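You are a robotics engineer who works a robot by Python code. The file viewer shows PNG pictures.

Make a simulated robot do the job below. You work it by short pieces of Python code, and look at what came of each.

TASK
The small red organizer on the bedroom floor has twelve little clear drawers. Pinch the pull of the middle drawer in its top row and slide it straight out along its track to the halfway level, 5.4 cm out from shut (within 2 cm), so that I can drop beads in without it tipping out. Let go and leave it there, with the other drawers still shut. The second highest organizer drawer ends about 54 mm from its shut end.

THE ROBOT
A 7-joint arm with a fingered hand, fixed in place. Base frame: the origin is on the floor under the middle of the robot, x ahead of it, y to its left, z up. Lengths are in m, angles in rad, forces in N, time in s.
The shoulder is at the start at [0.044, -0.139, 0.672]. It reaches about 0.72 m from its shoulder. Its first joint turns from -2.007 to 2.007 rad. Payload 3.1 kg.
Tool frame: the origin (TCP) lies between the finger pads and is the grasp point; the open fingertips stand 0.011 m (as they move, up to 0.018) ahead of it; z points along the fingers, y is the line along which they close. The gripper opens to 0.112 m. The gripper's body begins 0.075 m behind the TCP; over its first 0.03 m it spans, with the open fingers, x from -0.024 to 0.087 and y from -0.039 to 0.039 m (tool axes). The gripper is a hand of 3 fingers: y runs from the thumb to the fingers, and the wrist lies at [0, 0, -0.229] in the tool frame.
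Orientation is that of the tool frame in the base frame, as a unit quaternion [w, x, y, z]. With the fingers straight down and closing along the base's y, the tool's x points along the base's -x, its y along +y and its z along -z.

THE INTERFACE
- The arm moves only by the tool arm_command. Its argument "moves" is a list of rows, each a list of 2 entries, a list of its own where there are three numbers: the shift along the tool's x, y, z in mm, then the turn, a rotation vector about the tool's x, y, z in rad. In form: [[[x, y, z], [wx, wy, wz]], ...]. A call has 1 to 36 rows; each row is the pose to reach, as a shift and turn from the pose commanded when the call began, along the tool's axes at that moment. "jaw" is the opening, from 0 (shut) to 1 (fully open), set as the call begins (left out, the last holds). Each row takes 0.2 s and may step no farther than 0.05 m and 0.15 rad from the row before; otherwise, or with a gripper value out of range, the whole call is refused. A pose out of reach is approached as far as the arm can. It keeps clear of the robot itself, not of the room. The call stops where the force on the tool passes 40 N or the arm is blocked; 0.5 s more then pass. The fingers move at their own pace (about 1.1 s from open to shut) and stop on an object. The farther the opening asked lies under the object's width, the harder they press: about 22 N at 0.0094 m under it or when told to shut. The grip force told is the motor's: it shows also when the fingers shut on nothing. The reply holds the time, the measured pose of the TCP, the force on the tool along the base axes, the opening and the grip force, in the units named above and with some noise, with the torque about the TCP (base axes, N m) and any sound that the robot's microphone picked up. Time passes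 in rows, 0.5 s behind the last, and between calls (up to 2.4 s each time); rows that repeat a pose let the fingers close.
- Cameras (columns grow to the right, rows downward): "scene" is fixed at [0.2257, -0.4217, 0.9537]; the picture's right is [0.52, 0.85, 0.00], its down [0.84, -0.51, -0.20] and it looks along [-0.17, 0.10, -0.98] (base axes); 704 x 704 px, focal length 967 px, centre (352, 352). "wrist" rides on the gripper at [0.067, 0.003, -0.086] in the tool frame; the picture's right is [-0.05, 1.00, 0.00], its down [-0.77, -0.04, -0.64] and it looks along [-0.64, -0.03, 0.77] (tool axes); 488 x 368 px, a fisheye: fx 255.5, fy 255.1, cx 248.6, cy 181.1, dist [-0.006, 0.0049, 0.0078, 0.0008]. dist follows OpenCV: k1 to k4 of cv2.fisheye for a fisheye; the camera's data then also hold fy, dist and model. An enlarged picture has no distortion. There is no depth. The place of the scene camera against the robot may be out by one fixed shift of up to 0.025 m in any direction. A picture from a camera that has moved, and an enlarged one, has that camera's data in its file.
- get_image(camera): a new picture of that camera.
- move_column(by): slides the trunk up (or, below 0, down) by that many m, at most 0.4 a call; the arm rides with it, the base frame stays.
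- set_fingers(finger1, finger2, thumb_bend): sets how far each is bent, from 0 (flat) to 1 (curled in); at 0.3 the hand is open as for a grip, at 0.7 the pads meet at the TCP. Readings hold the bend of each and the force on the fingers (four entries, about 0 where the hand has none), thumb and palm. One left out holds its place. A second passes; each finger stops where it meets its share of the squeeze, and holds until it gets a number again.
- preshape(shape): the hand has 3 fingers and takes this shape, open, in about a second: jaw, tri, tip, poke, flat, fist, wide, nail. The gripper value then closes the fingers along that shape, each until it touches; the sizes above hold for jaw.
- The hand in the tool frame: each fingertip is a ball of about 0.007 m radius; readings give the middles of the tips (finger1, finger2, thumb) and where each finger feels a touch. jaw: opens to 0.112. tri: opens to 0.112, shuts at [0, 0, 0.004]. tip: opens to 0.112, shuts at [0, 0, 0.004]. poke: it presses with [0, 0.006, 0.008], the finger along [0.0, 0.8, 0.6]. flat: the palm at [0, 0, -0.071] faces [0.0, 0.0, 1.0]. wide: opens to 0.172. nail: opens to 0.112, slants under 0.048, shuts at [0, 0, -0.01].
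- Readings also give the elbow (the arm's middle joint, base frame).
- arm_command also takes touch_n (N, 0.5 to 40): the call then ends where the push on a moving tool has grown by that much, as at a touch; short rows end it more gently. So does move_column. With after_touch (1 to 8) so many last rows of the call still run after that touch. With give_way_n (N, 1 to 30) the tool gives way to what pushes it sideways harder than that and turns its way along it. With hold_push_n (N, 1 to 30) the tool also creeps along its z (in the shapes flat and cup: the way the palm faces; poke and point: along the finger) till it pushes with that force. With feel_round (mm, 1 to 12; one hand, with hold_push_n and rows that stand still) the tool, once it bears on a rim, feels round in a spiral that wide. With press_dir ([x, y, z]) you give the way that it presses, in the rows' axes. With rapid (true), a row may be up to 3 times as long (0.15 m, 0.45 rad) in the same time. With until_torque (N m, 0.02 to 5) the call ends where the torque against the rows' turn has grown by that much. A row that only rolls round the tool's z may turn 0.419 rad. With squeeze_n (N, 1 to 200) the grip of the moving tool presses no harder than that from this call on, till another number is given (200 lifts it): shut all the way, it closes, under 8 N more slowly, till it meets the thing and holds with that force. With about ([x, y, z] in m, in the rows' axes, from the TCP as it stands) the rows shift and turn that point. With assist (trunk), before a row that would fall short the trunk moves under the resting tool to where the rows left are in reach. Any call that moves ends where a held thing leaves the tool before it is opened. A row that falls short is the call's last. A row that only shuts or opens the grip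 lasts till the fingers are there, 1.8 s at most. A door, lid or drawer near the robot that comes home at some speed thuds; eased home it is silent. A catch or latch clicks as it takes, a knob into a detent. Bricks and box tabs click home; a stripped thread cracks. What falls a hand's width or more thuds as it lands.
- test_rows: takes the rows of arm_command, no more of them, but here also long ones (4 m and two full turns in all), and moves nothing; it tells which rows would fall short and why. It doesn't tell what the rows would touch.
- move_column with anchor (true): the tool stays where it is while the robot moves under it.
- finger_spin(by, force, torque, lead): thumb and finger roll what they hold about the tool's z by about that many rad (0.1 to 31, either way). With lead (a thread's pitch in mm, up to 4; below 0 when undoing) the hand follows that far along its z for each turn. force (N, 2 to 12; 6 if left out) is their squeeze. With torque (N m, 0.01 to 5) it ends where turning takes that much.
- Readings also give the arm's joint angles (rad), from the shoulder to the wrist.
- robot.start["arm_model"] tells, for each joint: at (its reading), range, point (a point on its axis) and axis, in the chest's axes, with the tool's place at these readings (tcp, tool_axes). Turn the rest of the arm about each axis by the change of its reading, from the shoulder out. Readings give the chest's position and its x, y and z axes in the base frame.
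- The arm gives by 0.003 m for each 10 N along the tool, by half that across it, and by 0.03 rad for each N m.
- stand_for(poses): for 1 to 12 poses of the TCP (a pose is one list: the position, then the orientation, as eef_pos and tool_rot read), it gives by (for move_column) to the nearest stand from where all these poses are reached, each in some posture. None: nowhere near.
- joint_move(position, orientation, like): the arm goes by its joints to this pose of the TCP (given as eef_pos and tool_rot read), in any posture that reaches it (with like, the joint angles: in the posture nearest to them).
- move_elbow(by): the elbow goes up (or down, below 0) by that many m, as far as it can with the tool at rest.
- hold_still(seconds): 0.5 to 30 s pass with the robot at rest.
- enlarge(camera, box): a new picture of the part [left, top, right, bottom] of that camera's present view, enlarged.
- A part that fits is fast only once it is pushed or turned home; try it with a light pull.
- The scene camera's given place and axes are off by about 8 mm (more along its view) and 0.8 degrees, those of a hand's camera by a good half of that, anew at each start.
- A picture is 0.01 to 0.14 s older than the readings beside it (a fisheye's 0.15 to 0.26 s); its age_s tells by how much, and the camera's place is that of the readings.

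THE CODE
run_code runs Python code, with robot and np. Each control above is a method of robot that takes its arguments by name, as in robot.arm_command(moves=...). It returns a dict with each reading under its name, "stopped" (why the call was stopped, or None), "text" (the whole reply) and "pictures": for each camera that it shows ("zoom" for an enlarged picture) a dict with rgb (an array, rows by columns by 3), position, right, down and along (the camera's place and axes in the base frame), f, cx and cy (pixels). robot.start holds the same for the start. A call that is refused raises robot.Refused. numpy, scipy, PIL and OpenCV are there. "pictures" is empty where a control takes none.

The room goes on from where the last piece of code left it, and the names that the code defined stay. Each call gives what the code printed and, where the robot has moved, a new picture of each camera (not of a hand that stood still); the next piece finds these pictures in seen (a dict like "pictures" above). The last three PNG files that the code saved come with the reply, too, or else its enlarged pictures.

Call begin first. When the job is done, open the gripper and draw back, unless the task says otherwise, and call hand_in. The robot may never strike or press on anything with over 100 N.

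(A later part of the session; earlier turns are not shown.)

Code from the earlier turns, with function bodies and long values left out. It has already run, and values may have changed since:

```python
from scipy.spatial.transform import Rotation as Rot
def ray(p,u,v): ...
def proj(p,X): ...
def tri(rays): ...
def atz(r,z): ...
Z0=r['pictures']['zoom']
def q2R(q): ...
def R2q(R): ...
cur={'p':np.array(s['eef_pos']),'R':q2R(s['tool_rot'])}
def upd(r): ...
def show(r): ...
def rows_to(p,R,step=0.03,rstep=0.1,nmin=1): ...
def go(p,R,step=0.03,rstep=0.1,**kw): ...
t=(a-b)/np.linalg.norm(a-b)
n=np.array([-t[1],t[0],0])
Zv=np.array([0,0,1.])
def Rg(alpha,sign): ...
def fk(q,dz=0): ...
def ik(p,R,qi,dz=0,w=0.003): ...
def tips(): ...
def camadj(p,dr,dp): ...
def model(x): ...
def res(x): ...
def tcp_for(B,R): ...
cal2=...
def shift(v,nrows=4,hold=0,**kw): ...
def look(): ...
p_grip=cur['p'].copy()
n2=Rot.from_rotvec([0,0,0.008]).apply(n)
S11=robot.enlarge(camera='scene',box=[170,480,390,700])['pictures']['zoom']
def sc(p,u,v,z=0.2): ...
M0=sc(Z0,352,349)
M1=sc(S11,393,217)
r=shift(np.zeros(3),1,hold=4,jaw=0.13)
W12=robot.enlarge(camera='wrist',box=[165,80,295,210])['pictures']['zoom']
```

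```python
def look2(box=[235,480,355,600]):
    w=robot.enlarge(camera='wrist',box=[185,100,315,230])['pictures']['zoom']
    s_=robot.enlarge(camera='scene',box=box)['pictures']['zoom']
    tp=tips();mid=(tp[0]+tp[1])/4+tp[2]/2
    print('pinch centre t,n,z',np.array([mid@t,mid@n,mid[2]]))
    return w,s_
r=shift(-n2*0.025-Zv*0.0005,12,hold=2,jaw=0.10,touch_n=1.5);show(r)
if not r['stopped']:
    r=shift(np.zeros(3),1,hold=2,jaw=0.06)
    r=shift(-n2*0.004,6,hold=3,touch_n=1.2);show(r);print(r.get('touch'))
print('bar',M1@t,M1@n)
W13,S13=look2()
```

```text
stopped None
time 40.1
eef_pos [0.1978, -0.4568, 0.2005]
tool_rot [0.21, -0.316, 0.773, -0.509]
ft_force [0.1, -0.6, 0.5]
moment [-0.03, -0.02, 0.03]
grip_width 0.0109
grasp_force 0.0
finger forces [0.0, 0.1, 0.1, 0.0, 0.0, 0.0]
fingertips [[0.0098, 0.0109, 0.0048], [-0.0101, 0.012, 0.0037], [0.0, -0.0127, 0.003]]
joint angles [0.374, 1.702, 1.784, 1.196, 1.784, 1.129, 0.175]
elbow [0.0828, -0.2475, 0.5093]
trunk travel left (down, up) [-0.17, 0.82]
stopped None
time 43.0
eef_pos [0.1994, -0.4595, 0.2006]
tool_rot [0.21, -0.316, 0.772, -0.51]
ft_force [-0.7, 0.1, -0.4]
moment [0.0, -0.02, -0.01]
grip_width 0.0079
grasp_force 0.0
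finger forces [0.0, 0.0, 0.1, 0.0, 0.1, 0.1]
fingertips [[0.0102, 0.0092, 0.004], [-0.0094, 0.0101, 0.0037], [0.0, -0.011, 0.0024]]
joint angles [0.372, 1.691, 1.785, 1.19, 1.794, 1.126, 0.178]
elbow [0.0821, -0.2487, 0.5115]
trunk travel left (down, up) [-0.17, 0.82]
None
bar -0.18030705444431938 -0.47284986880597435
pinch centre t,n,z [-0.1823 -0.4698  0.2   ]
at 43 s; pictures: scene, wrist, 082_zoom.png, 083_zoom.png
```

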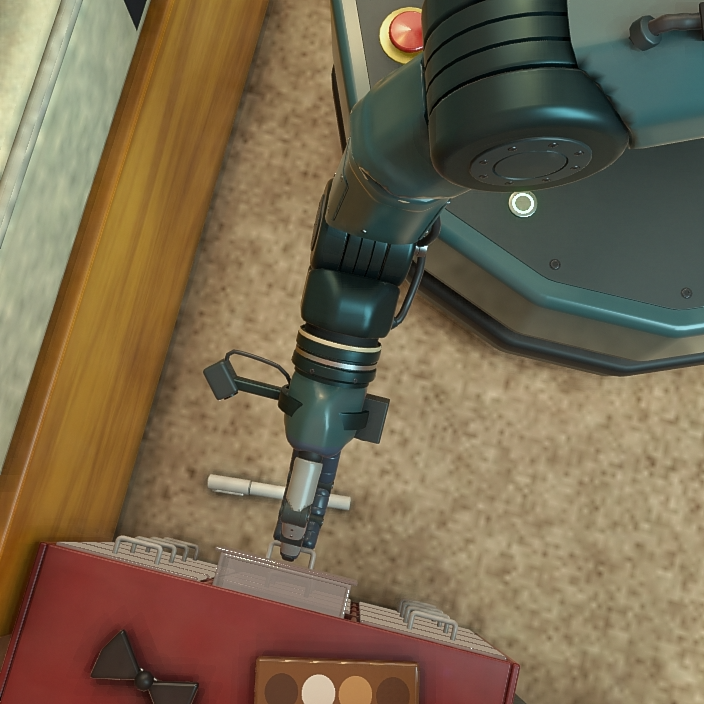

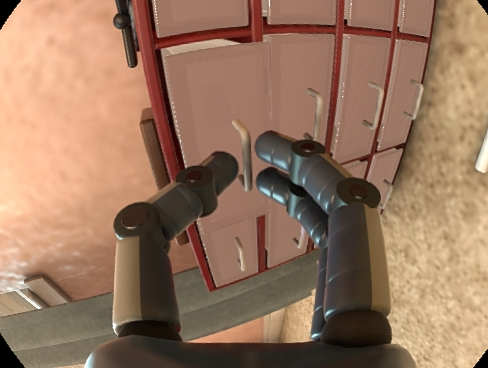

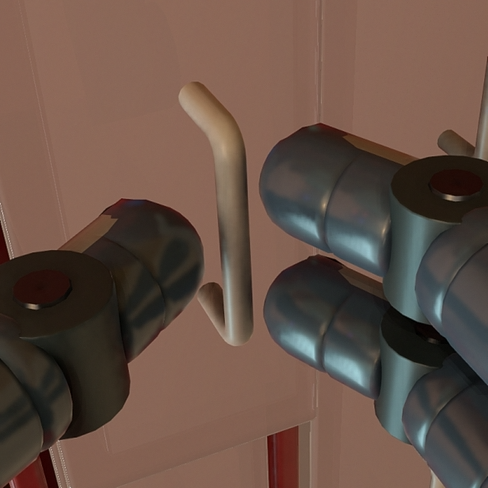

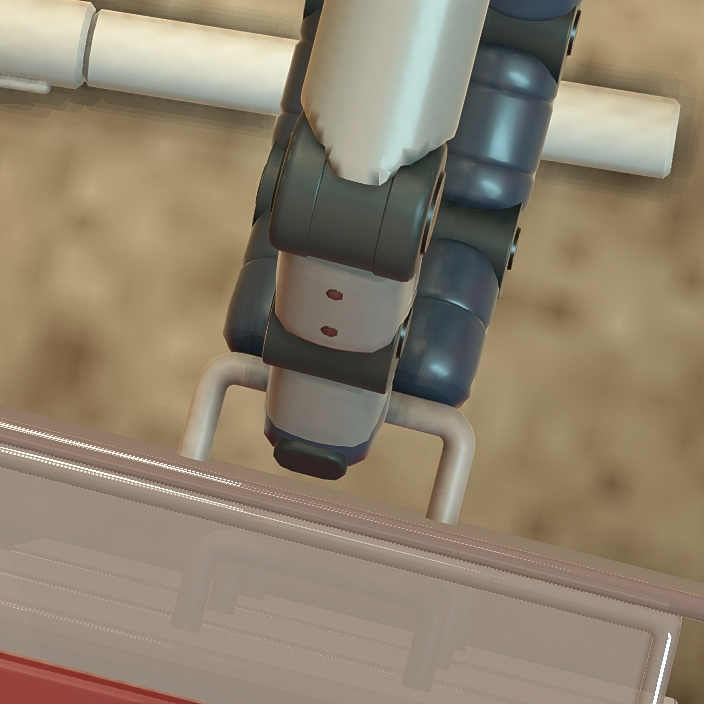

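```python
r=shift(-n2*0.002-Zv*0.0015,4,hold=2,touch_n=1.2);show(r);print(r.get('touch'))
r=shift(-n2*0.0022,4,hold=6,jaw=0.0,squeeze_n=14)
r=robot.hold_still(seconds=0.6);upd(r);show(r);print(r['mean force'],r.get('touch'))
W14,S14=look2()
```

```text
stopped None
time 44.4
eef_pos [0.2008, -0.4607, 0.2001]
tool_rot [0.21, -0.316, 0.772, -0.51]
ft_force [-0.1, 0.7, -0.5]
moment [0.03, 0.02, 0.02]
grip_width 0.0079
grasp_force 0.0
finger forces [0.0, 0.0, 0.0, 0.0, 0.0, 0.1]
fingertips [[0.0102, 0.0092, 0.004], [-0.0094, 0.0101, 0.0037], [0.0, -0.011, 0.0024]]
joint angles [0.377, 1.679, 1.791, 1.178, 1.798, 1.124, 0.183]
elbow [0.0834, -0.2515, 0.5093]
trunk travel left (down, up) [-0.17, 0.82]
None
stopped None
time 47.6
eef_pos [0.2027, -0.4627, 0.2005]
tool_rot [0.211, -0.316, 0.771, -0.511]
ft_force [-2.2, -2.0, 1.3]
moment [0.0, 0.01, -0.03]
grip_width 0.0018
grasp_force 14.4
finger forces [5.3, 5.3, 0.0, 0.0, 11.3, 0.0]
fingertips [[0.0107, 0.005, 0.0043], [-0.0103, 0.0062, 0.0045], [0.0008, -0.0072, 0.0019]]
joint angles [0.375, 1.674, 1.794, 1.175, 1.806, 1.122, 0.185]
elbow [0.0884, -0.2531, 0.5076]
trunk travel left (down, up) [-0.17, 0.82]
[-2.58, -1.49, 1.24] [[0.0101, 0.0006, 0.0054], [-0.01, 0.0014, 0.005], [-0.0006, -0.0027, 0.0049]]
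pinch centre t,n,z [-0.1825 -0.4744  0.2   ]
at 48 s; pictures: scene, wrist, 088_zoom.png, 089_zoom.png
```

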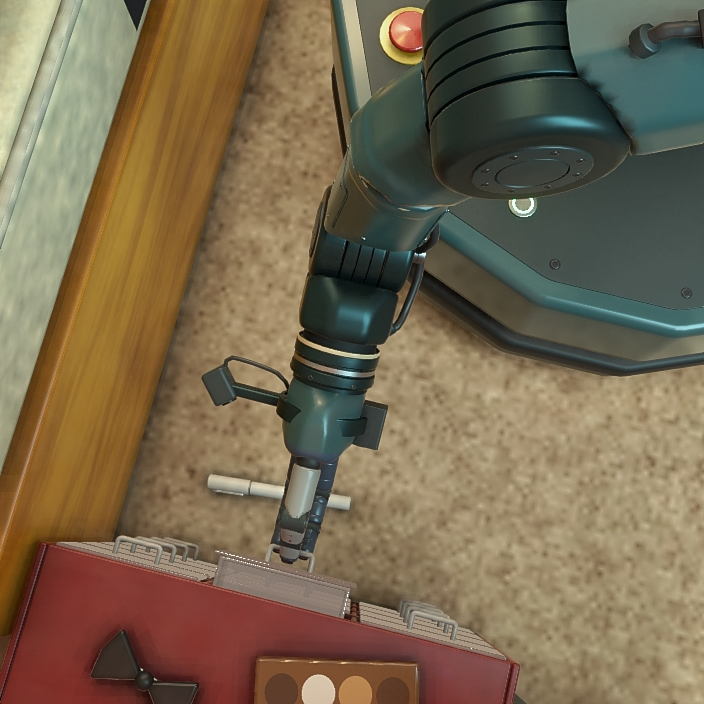

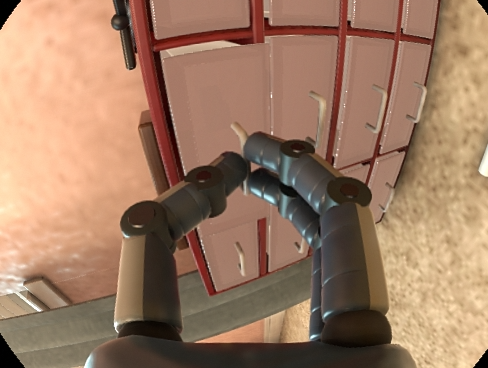

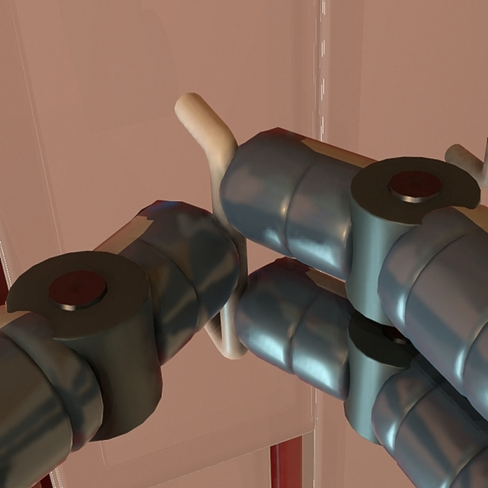

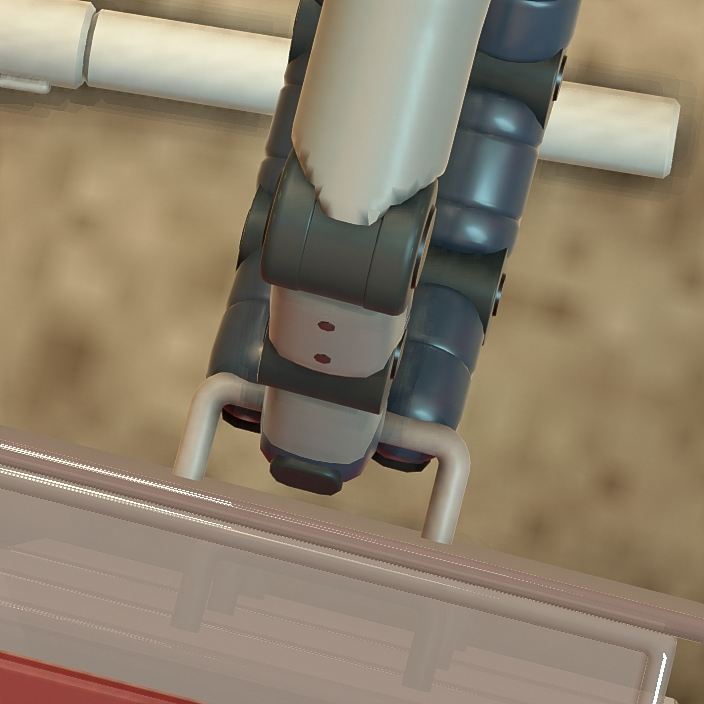

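```python
for i in range(3):
    r=shift(n2*0.011-Zv*0.0004-t*(0.0006 if i==0 else 0),4,hold=0,touch_n=8)
    tc=r.get('touch')
    print(i,r['stopped'],r['eef_pos'],'F t,n,z',np.array([np.array(r['ft_force'])@t,np.array(r['ft_force'])@n,r['ft_force'][2]]),r['finger forces'],tc)
    if r['stopped'] or not tc or any(x is None for x in tc) or np.mean([x[2] for x in tc])>0.0063: break
W15=robot.enlarge(camera='wrist',box=[185,100,315,230])['pictures']['zoom']
S15=robot.enlarge(camera='scene',box=[170,480,390,700])['pictures']['zoom']
```

```text
0 stopped in row 4: the held thing left the tool; the commanded pose is now the measured one [0.2005, -0.4585, 0.2006] F t,n,z [ 0.7071  0.0028 -0.8   ] [0.0, 0.0, 0.0, 0.0, 0.0, 0.0] None
at 49 s; pictures: scene, wrist, 092_zoom.png, 093_zoom.png
```

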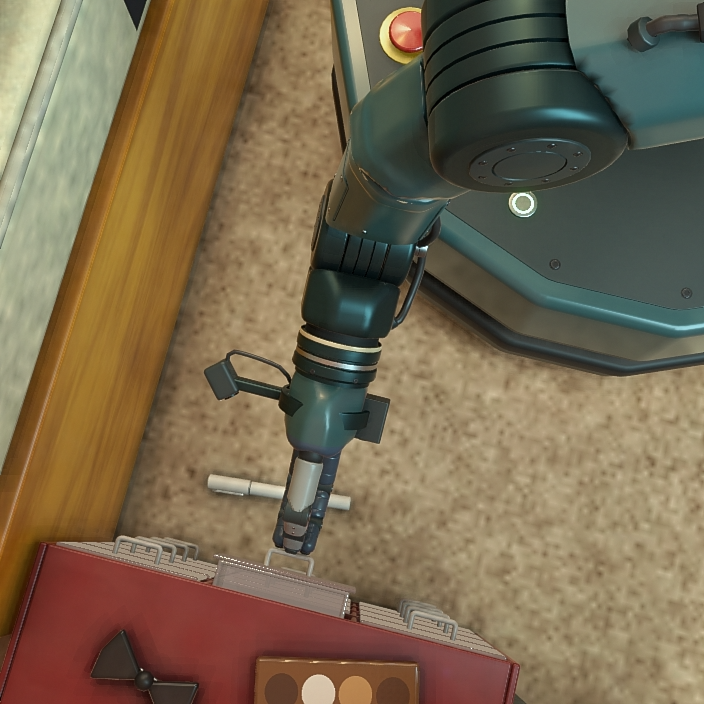

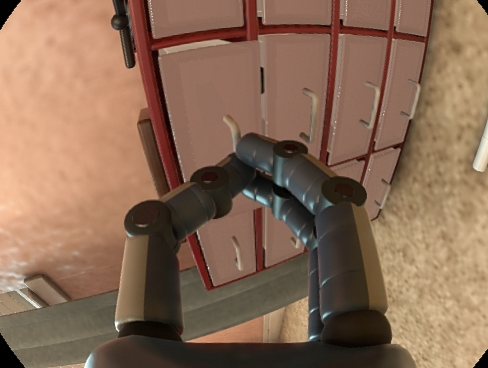

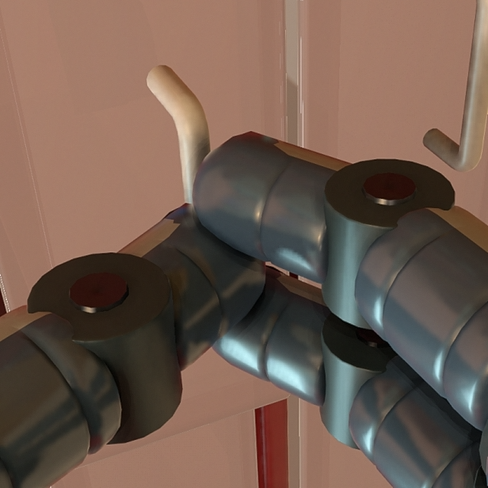

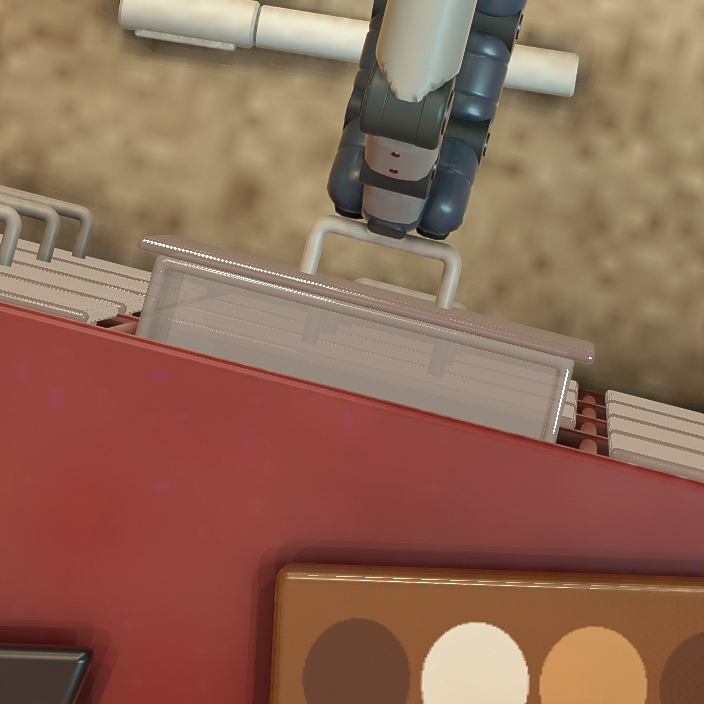

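```python
M2=sc(S15,387,240);print('out',(M2-M0)@n, M2@t,M2@n)
r=shift(n2*0.008,3,hold=1,squeeze_n=4)
r=shift(np.zeros(3),1,hold=3,jaw=0.13)
r=robot.set_fingers(thumb_bend=0.69,finger1=0.63,finger2=0.63);upd(r);show(r);print(r['bend'])
tp=tips();print('thumb t,n,z',tp[2]@t,tp[2]@n,tp[2][2])
W16,S16=look2()
```

```text
out 0.018316759024186075 -0.18029023936409347 -0.47828301024757
stopped None
time 52.8
eef_pos [0.1944, -0.4544, 0.2003]
tool_rot [0.211, -0.317, 0.771, -0.51]
ft_force [0.0, -0.6, 0.1]
moment [0.0, -0.02, 0.0]
grip_width 0.0129
grasp_force 0.0
finger forces [0.0, 0.0, 0.1, 0.0, 0.0, 0.0]
fingertips [[0.0099, 0.0172, 0.0047], [-0.0108, 0.0169, 0.0049], [0.0003, -0.0105, 0.0037]]
joint angles [0.38, 1.71, 1.789, 1.199, 1.775, 1.133, 0.162]
elbow [0.0807, -0.2451, 0.5105]
trunk travel left (down, up) [-0.17, 0.82]
[0.63, 0.63, 0.69]
thumb t,n,z -0.18233694130594985 -0.46700510407033846 0.20852097831926536
pinch centre t,n,z [-0.1819 -0.4621  0.1956]
at 53 s; pictures: scene, wrist, 098_zoom.png, 099_zoom.png
```

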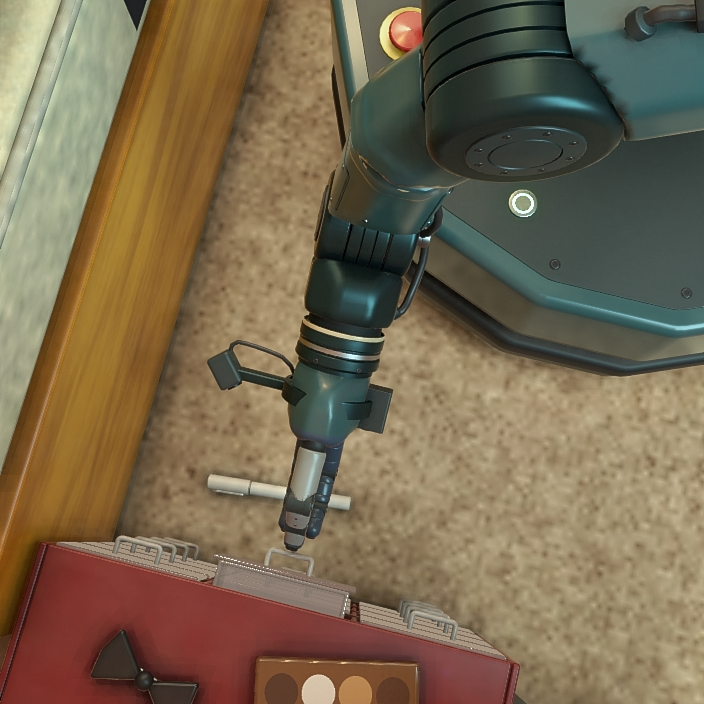

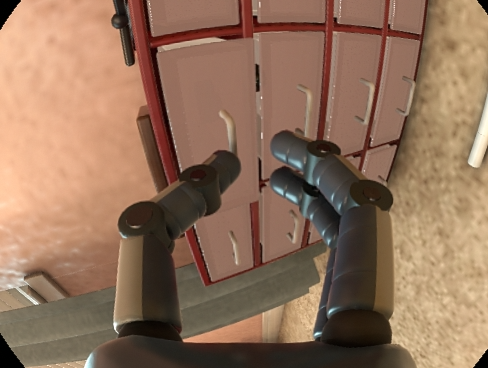

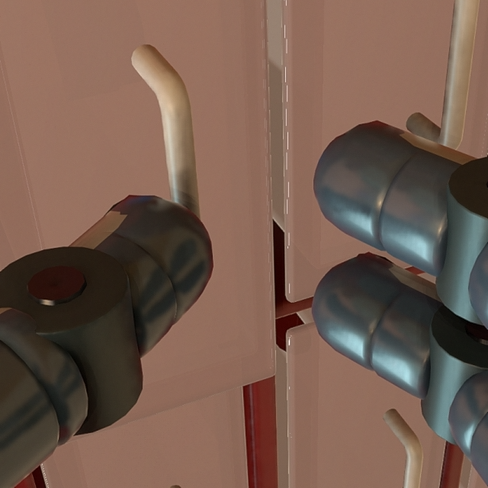

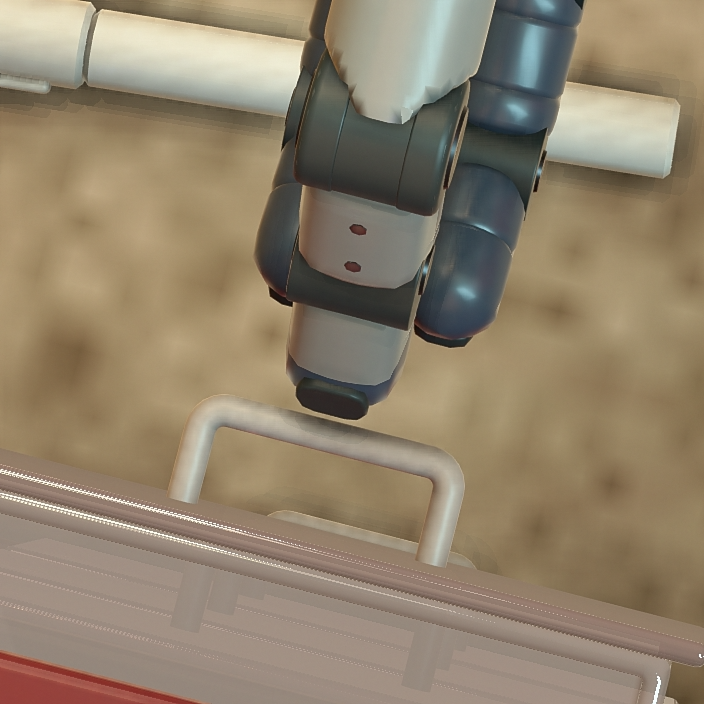

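```python
r=shift(Zv*0.002,2,hold=1)
r=shift(-n2*0.012,8,hold=1,touch_n=1.2);print(r['stopped'],r['finger forces'],r.get('touch'))
if not r['stopped']:
    r=shift(-n2*0.003,6,hold=3,touch_n=1.0)
show(r);print(r['bend'],r.get('touch'),r.get('mean force'))
tp=tips();print('thumb t,n,z',tp[2]@t,tp[2]@n,tp[2][2])
W17,S17=look2()
```

```text
None [0.1, 0.0, 0.0, 0.1, 0.0, 0.0] None
stopped None
time 57.5
eef_pos [0.2029, -0.4652, 0.2014]
tool_rot [0.211, -0.317, 0.771, -0.51]
ft_force [0.1, -1.5, -0.3]
moment [0.03, 0.01, 0.02]
grip_width 0.0127
grasp_force 0.0
finger forces [0.1, 0.1, 0.0, 0.1, 0.0, 0.0]
fingertips [[0.0099, 0.0172, 0.0047], [-0.0108, 0.0169, 0.0049], [-0.0001, -0.0088, 0.0037]]
joint angles [0.379, 1.665, 1.789, 1.176, 1.81, 1.121, 0.188]
elbow [0.0856, -0.2532, 0.5078]
trunk travel left (down, up) [-0.17, 0.82]
[0.63, 0.63, 0.7] None [-0.08, 0.05, -0.2]
thumb t,n,z -0.18350587040841546 -0.47999476670720154 0.20805675498298737
pinch centre t,n,z [-0.1833 -0.4755  0.1959]
at 58 s; pictures: scene, wrist, 104_zoom.png, 105_zoom.png
```

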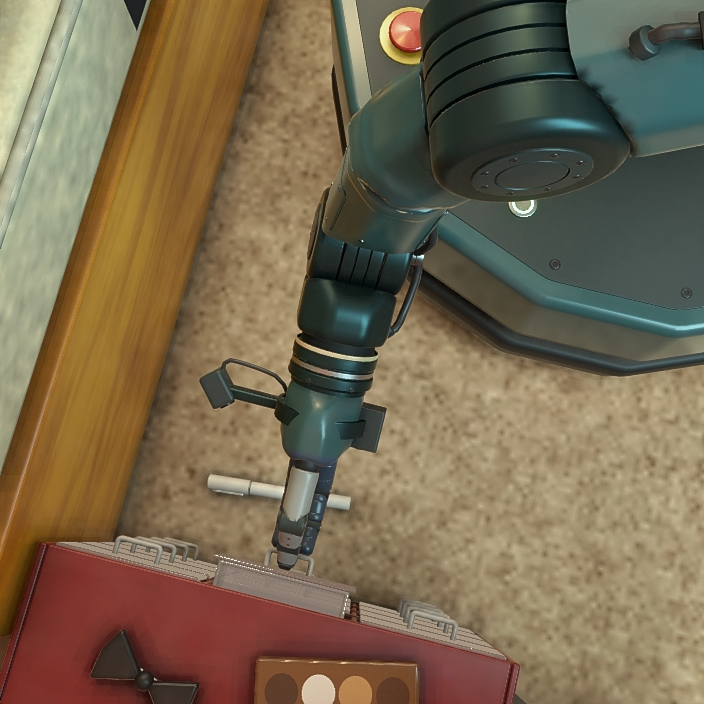

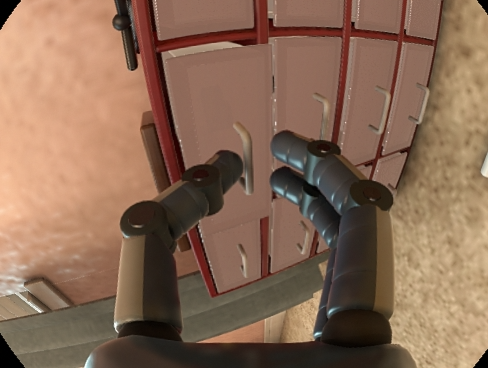

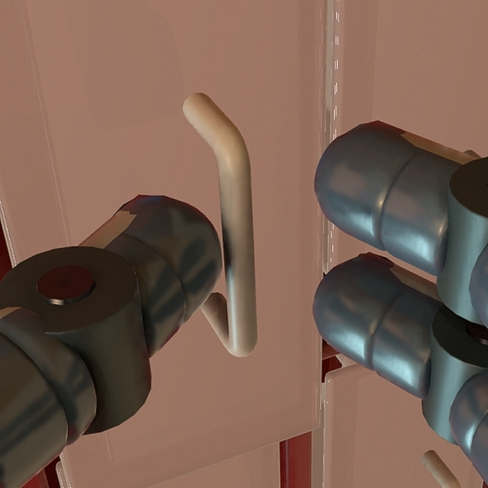

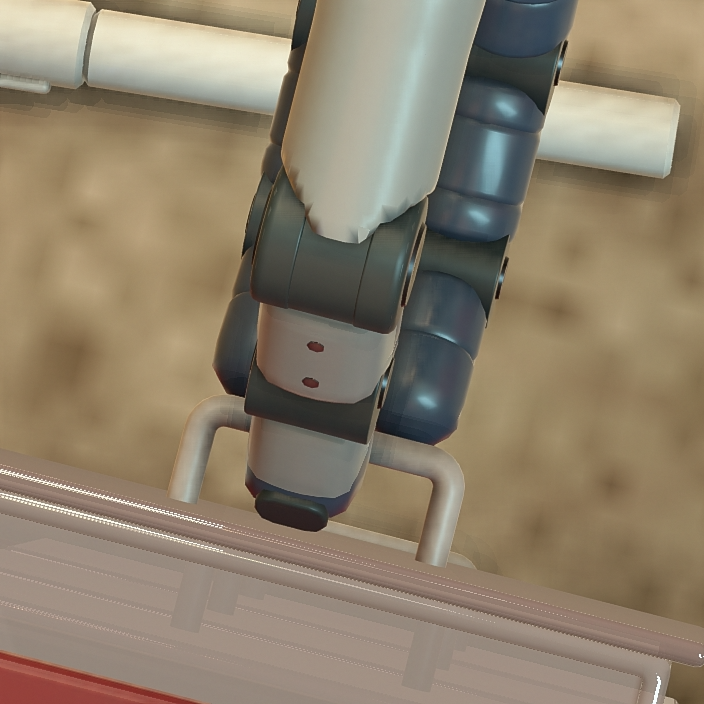

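```python
r=shift(-n2*0.001+t*0.0008,2,hold=2);print(r['stopped'],r['finger forces'],r.get('touch'),r.get('mean force'))
r=shift(-Zv*0.0025,5,hold=3,touch_n=1.5)
show(r);print(r['bend'],r.get('touch'),r.get('mean force'))
tp=tips();print('thumb t,n,z',tp[2]@t,tp[2]@n,tp[2][2])
W18,S18=look2()
```

```text
None [0.0, 0.0, 0.1, 0.0, 0.0, 0.0] None [-0.35, 0.14, 0.0]
stopped stopped in row 8: the force on the tool changed by as much as was asked; the commanded pose now lies on the row's line, as far along as the tool got
time 61.1
eef_pos [0.2054, -0.4641, 0.1997]
tool_rot [0.211, -0.317, 0.771, -0.51]
ft_force [0.5, -0.2, 1.4]
moment [0.02, -0.03, -0.02]
grip_width 0.0127
grasp_force 0.1
finger forces [0.1, 0.0, 0.1, 0.1, 1.3, 0.0]
fingertips [[0.0099, 0.0172, 0.0047], [-0.0108, 0.0169, 0.0049], [-0.0001, -0.0088, 0.0037]]
joint angles [0.377, 1.662, 1.796, 1.169, 1.815, 1.121, 0.187]
elbow [0.0894, -0.2504, 0.5098]
trunk travel left (down, up) [-0.17, 0.82]
[0.63, 0.63, 0.69] [None, None, [-0.0001, -0.004, 0.0044]] [-0.09, -0.65, 1.28]
thumb t,n,z -0.18095636741063179 -0.48097458019164235 0.20635675498298733
pinch centre t,n,z [-0.1808 -0.4764  0.1942]
at 61 s; pictures: scene, wrist, 109_zoom.png, 110_zoom.png
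```

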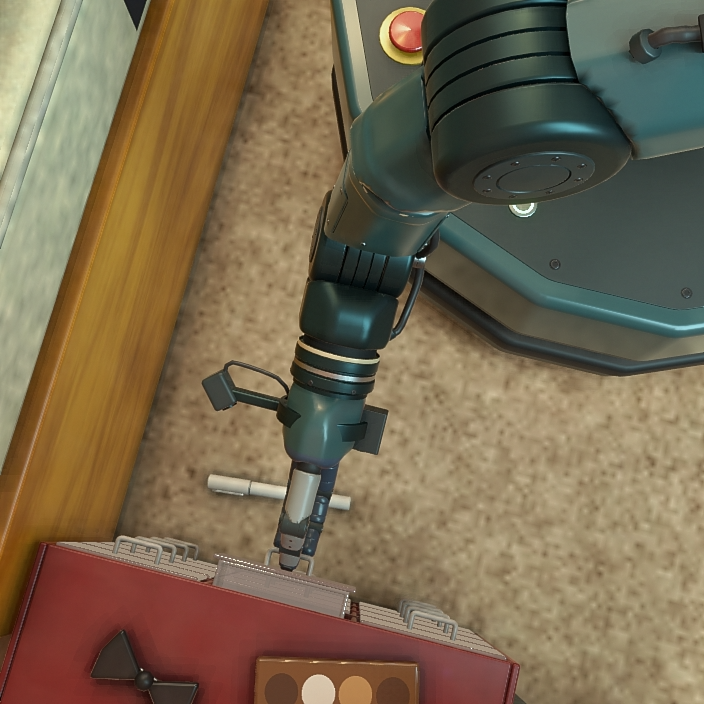

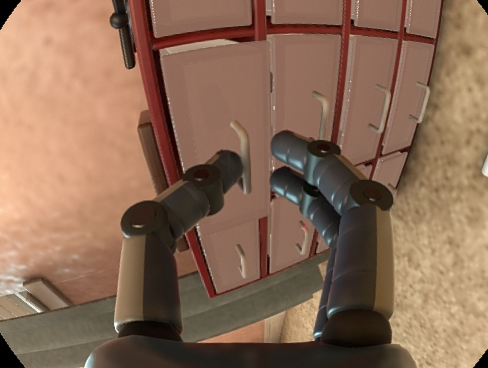

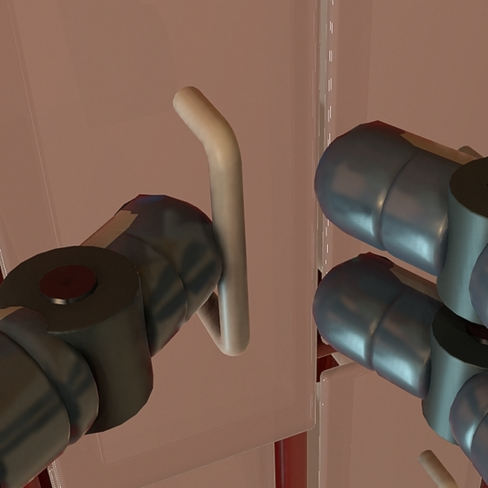

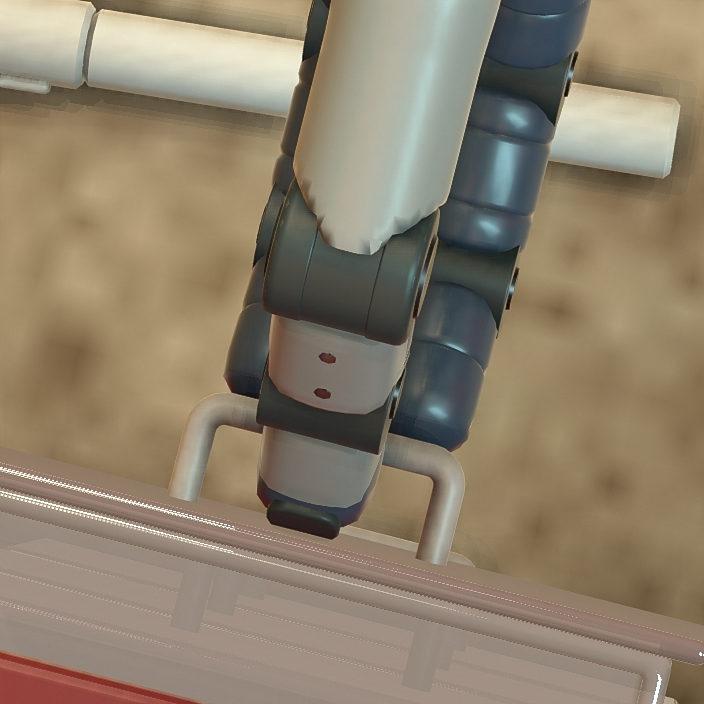

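```python
r=robot.set_fingers(finger1=0.70,finger2=0.70);upd(r);print(r['bend'],r['finger forces'],r.get('touch'),r['fingertips'])
r=robot.hold_still(seconds=0.8);upd(r);show(r);print(r['bend'],r.get('touch'),r.get('mean force'))
W19,S19=look2()
```

```text
[0.67, 0.67, 0.68] [0.0, 0.0, 0.0, 0.0, 0.7, 0.0] [None, None, [0.0002, -0.003, 0.0035]] [[0.0101, 0.0097, 0.0048], [-0.0105, 0.01, 0.0046], [0.0004, -0.0102, 0.003]]
stopped None
time 63.4
eef_pos [0.2052, -0.464, 0.1998]
tool_rot [0.211, -0.317, 0.771, -0.51]
ft_force [-0.2, -0.1, 1.6]
moment [0.0, 0.0, -0.02]
grip_width 0.004
grasp_force 1.5
finger forces [0.2, 0.3, 0.0, 0.1, 2.4, 0.0]
fingertips [[0.0101, 0.0072, 0.0047], [-0.01, 0.0071, 0.0052], [0.0, -0.0087, 0.0035]]
joint angles [0.377, 1.662, 1.796, 1.171, 1.815, 1.121, 0.185]
elbow [0.0888, -0.2508, 0.5088]
trunk travel left (down, up) [-0.17, 0.82]
[0.7, 0.69, 0.7] [None, [-0.0095, 0.0014, 0.0043], [-0.0006, -0.0051, 0.0056]] [0.08, 0.43, 1.27]
pinch centre t,n,z [-0.1811 -0.4781  0.1989]
at 63 s; pictures: scene, wrist, 114_zoom.png, 115_zoom.png
```

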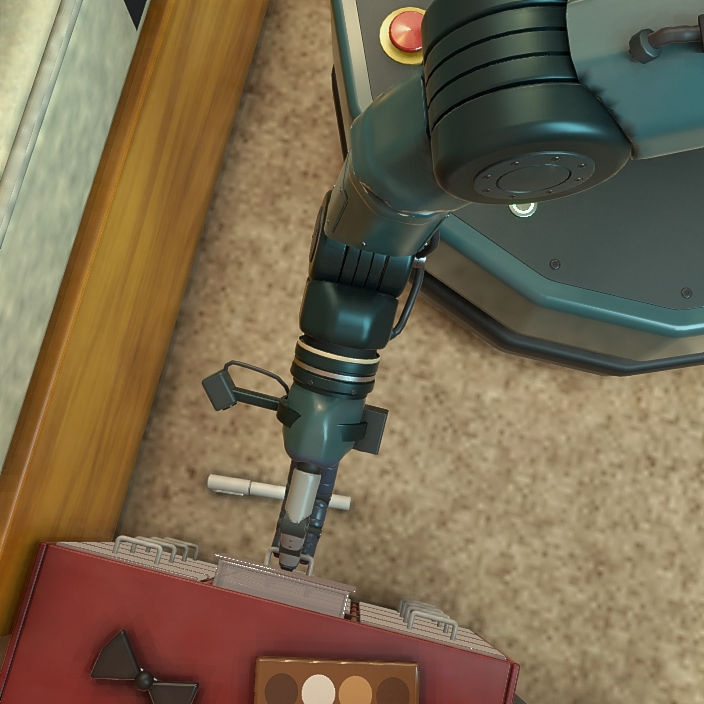

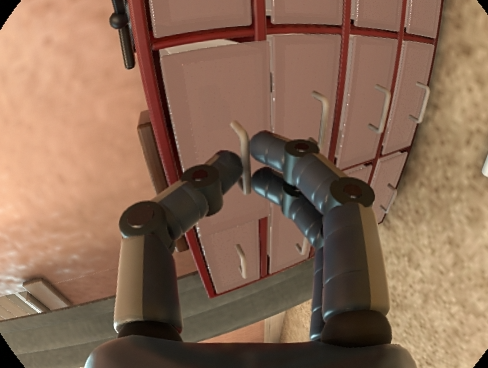

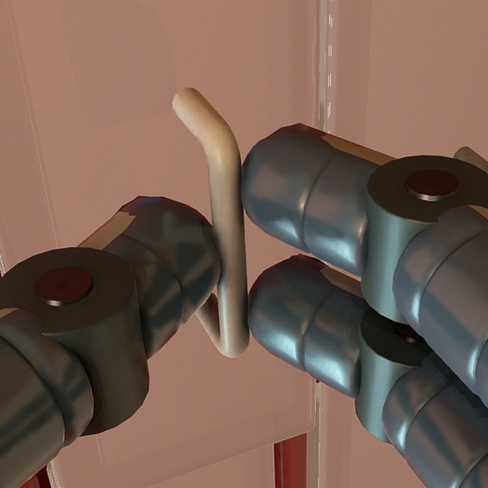

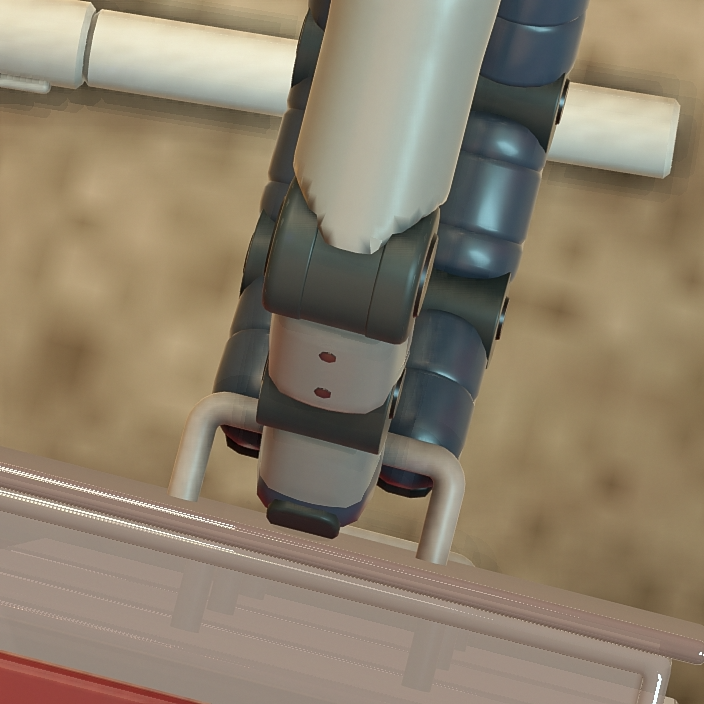

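```python
r=robot.set_fingers(finger1=0.725,finger2=0.725);upd(r);print(r['bend'],r['finger forces'],r.get('touch'),r['fingertips'],r['grasp_force'])
def rep(r):
    F=np.array(r.get('mean force',r['ft_force']))
    print(r['stopped'],r['eef_pos'],'F t,n,z',np.array([F@t,F@n,F[2]]),r['finger forces'],r.get('touch'))
r=shift(n2*0.006,4,hold=2,touch_n=6);rep(r)
W20,S20=look2()
```

```text
[0.71, 0.7, 0.68] [1.3, 1.2, 0.0, 0.1, 1.3, 0.1] [[0.0095, 0.0006, 0.0057], [-0.0096, 0.0009, 0.0035], [0.0001, -0.0037, 0.0044]] [[0.0106, 0.0051, 0.0038], [-0.0094, 0.0062, 0.0047], [-0.0006, -0.01, 0.0026]] 1.5
None [0.2018, -0.4613, 0.1989] F t,n,z [-0.3537  0.0269 -0.02  ] [1.5, 1.2, 0.0, 0.0, 1.0, 0.1] [[0.0103, 0.0007, 0.006], [-0.0097, 0.0011, 0.0049], [0.0002, -0.0036, 0.0048]]
pinch centre t,n,z [-0.1816 -0.4736  0.1992]
at 66 s; pictures: scene, wrist, 119_zoom.png, 120_zoom.png
```

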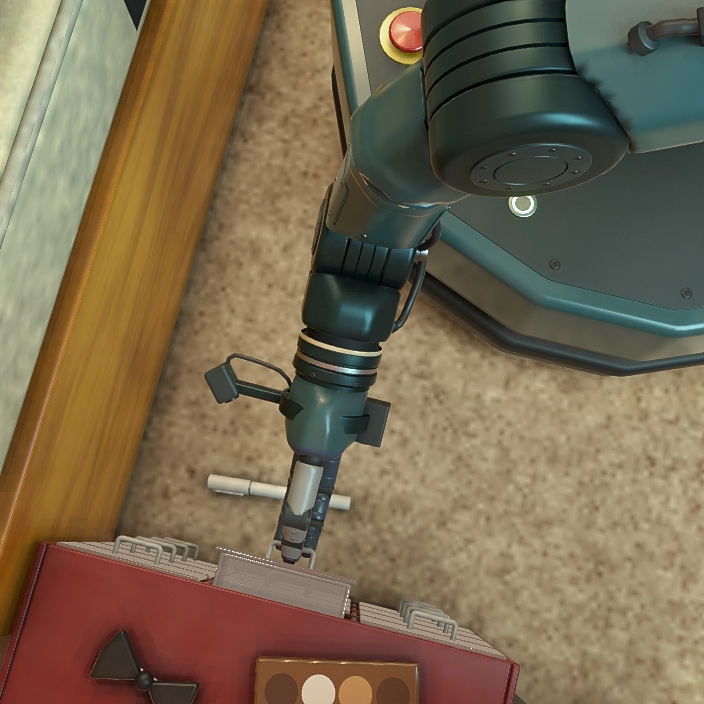

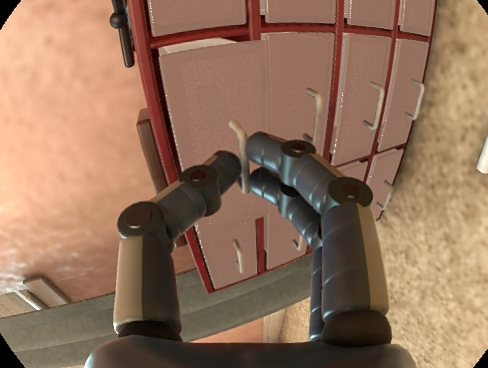

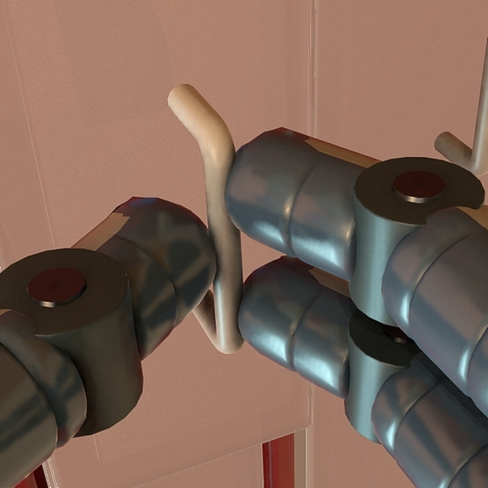

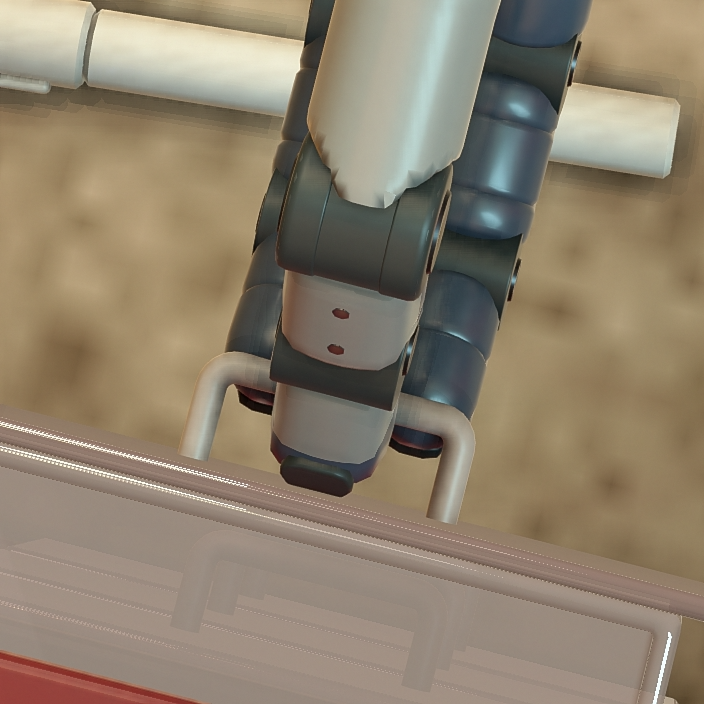

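```python
for i in range(3):
    r=shift(n2*0.010-Zv*(0.0008 if i==0 else 0.0003),5,hold=0,touch_n=6);rep(r)
    tc=r.get('touch')
    if r['stopped'] or not tc or tc[2] is None or np.mean([x[2] for x in tc if x is not None])>0.0068: break
W21=robot.enlarge(camera='wrist',box=[185,100,315,230])['pictures']['zoom']
S21=robot.enlarge(camera='scene',box=[170,460,390,680])['pictures']['zoom']
```

```text
None [0.1931, -0.453, 0.1995] F t,n,z [-0.4953  0.0687  2.4   ] [0.2, 1.0, 0.0, 0.0, 2.8, 0.0] [None, [-0.0097, -0.0009, 0.0041], [0.0003, -0.0051, 0.0059]]
stopped in row 5: the held thing left the tool; the commanded pose is now the measured one [0.188, -0.4482, 0.1989] F t,n,z [-0.2834  0.1403  1.    ] [0.1, 0.6, 0.0, 0.0, 1.9, 0.0] [None, [-0.0104, -0.0009, 0.0062], [-0.0002, -0.0049, 0.0065]]
at 69 s; pictures: scene, wrist, 124_zoom.png, 125_zoom.png
```

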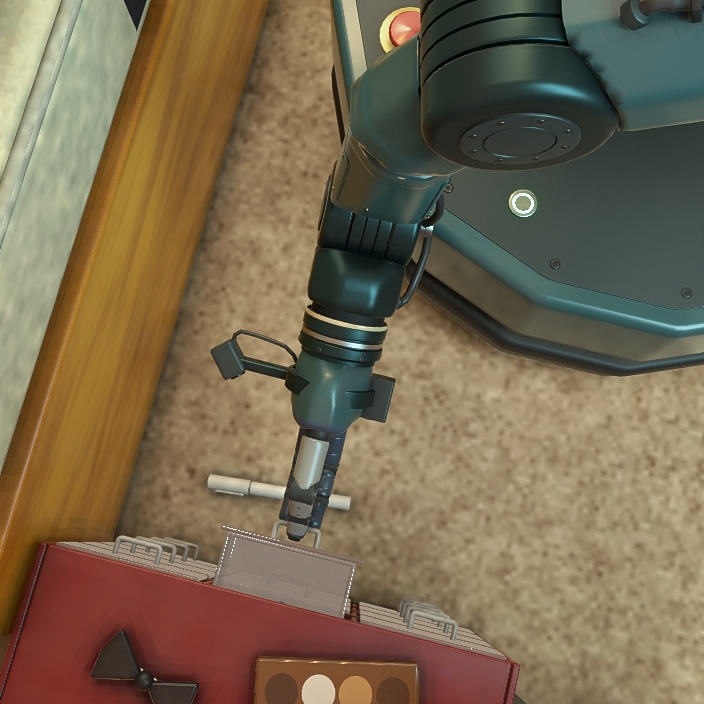

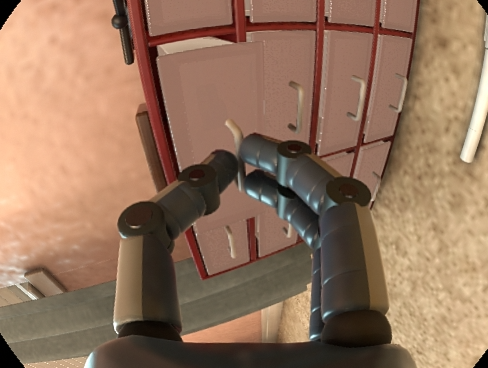

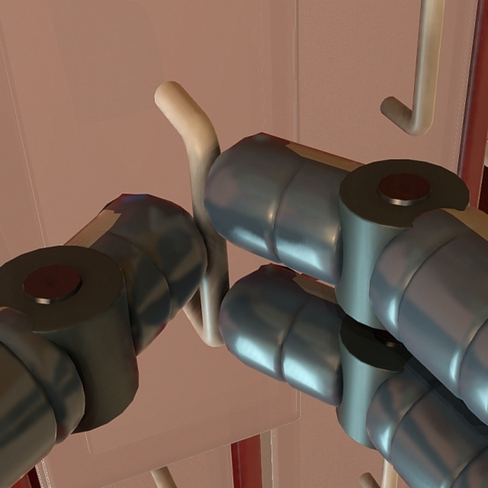

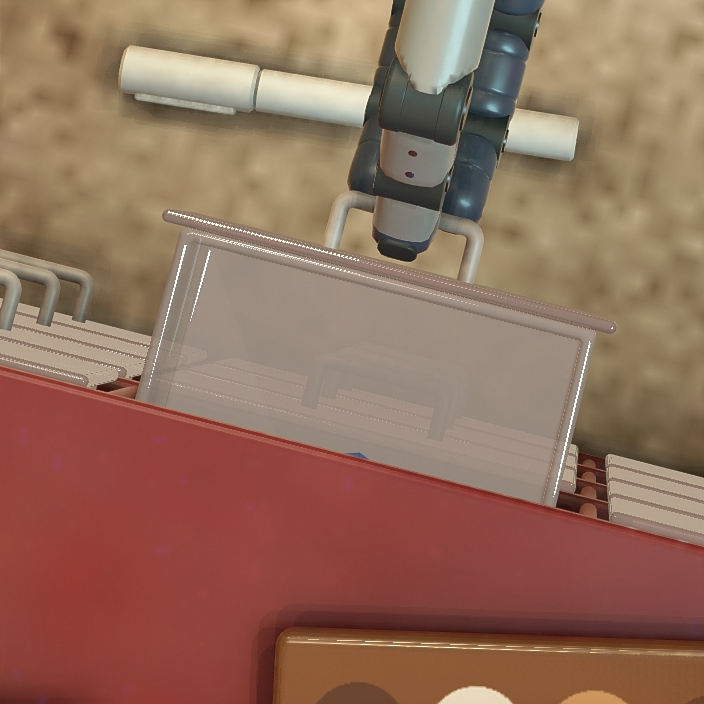

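```python
M3=sc(S21,409,214);print('out',(M3-M0)@n, M3@t,M3@n)
r=robot.set_fingers(finger1=0.64,finger2=0.64);upd(r);rep(r)
r=shift(Zv*0.0035,3,hold=2);rep(r)
r=robot.set_fingers(thumb_bend=0.69);upd(r);rep(r);print(r['bend'],r['fingertips'])
W22,S22=look2([240,460,360,580])
```

```text
out 0.03957847791094953 -0.180692617141617 -0.45702129136080655
None [0.1882, -0.4483, 0.1988] F t,n,z [-0.1434  0.5086  0.97  ] [0.0, 0.0, 0.0, 0.1, 0.9, 0.0] [None, None, [0.0003, -0.0044, 0.0058]]
None [0.1899, -0.4474, 0.2023] F t,n,z [-0.2056  0.1335  0.03  ] [0.0, 0.0, 0.0, 0.1, 0.0, 0.0] None
None [0.1898, -0.4474, 0.2023] F t,n,z [-0.1065  0.1198  0.14  ] [0.0, 0.0, 0.1, 0.1, 0.0, 0.1] None
[0.64, 0.64, 0.69] [[0.01, 0.0153, 0.0043], [-0.0105, 0.0154, 0.0046], [-0.0007, -0.009, 0.004]]
pinch centre t,n,z [-0.1799 -0.4539  0.1977]
at 73 s; pictures: scene, wrist, 130_zoom.png, 131_zoom.png
```

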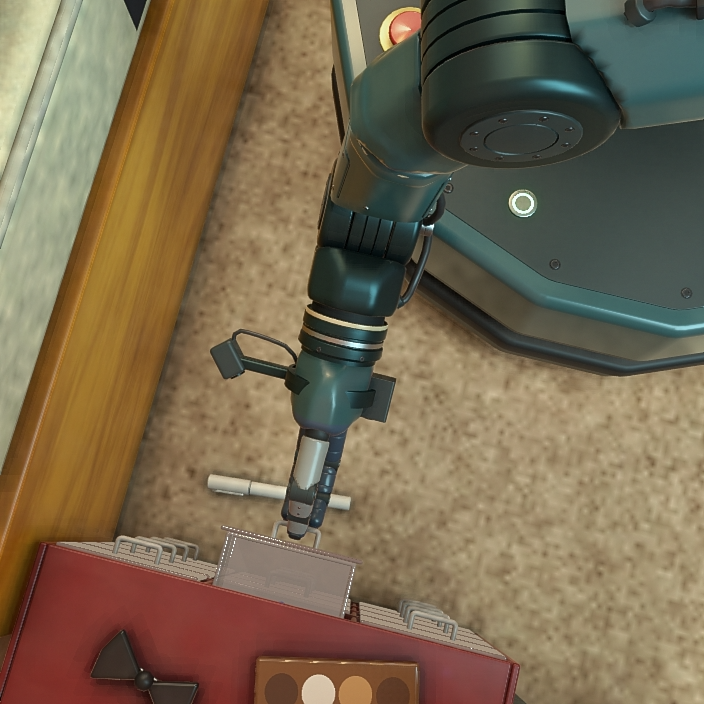

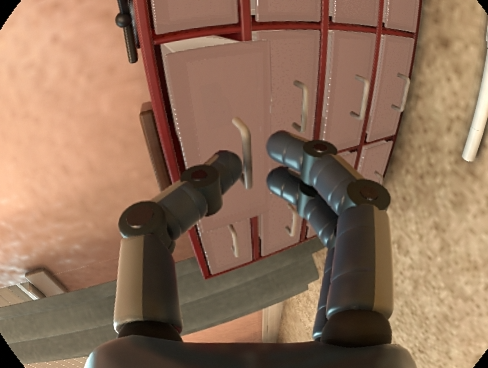

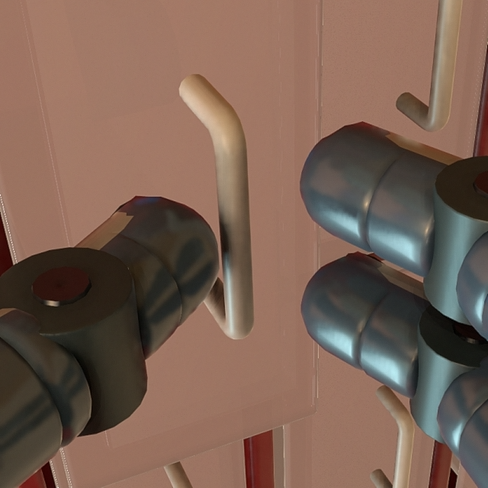

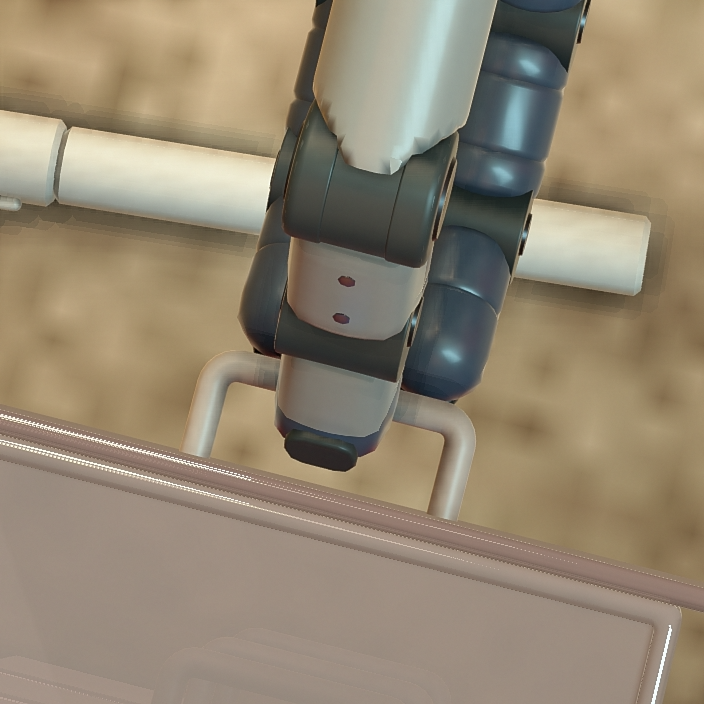

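```python
r=shift(-n2*0.003,5,hold=2,touch_n=1.2);rep(r)
r=shift(-Zv*0.002,5,hold=3,touch_n=1.3);rep(r)
r=robot.set_fingers(finger1=0.725,finger2=0.725);upd(r);rep(r)
r=robot.hold_still(seconds=0.6);upd(r);rep(r)
W23,S23=look2([240,460,360,580])
```

```text
None [0.1909, -0.4503, 0.2026] F t,n,z [ 0.0928 -0.2188  0.06  ] [0.0, 0.0, 0.1, 0.0, 0.1, 0.0] None
None [0.1905, -0.4513, 0.1998] F t,n,z [ 0.1277 -0.0985  0.38  ] [0.0, 0.0, 0.0, 0.1, 1.3, 0.0] [None, None, [-0.0013, -0.0049, 0.0067]]
None [0.1905, -0.4513, 0.1996] F t,n,z [-0.1758 -0.234   0.47  ] [0.0, 0.6, 0.1, 0.1, 0.7, 0.0] [None, [-0.0096, 0.0011, 0.0043], [0.0007, -0.0025, 0.0055]]
None [0.1906, -0.4514, 0.1994] F t,n,z [ 0.043  -0.1554 -0.24  ] [0.8, 1.6, 0.0, 0.0, 1.7, 0.1] [[0.0091, 0.0002, 0.0052], [-0.0098, 0.0014, 0.004], [-0.0001, -0.0022, 0.0051]]
pinch centre t,n,z [-0.1823 -0.4586  0.1996]
at 78 s; pictures: scene, wrist, 137_zoom.png, 138_zoom.png
```

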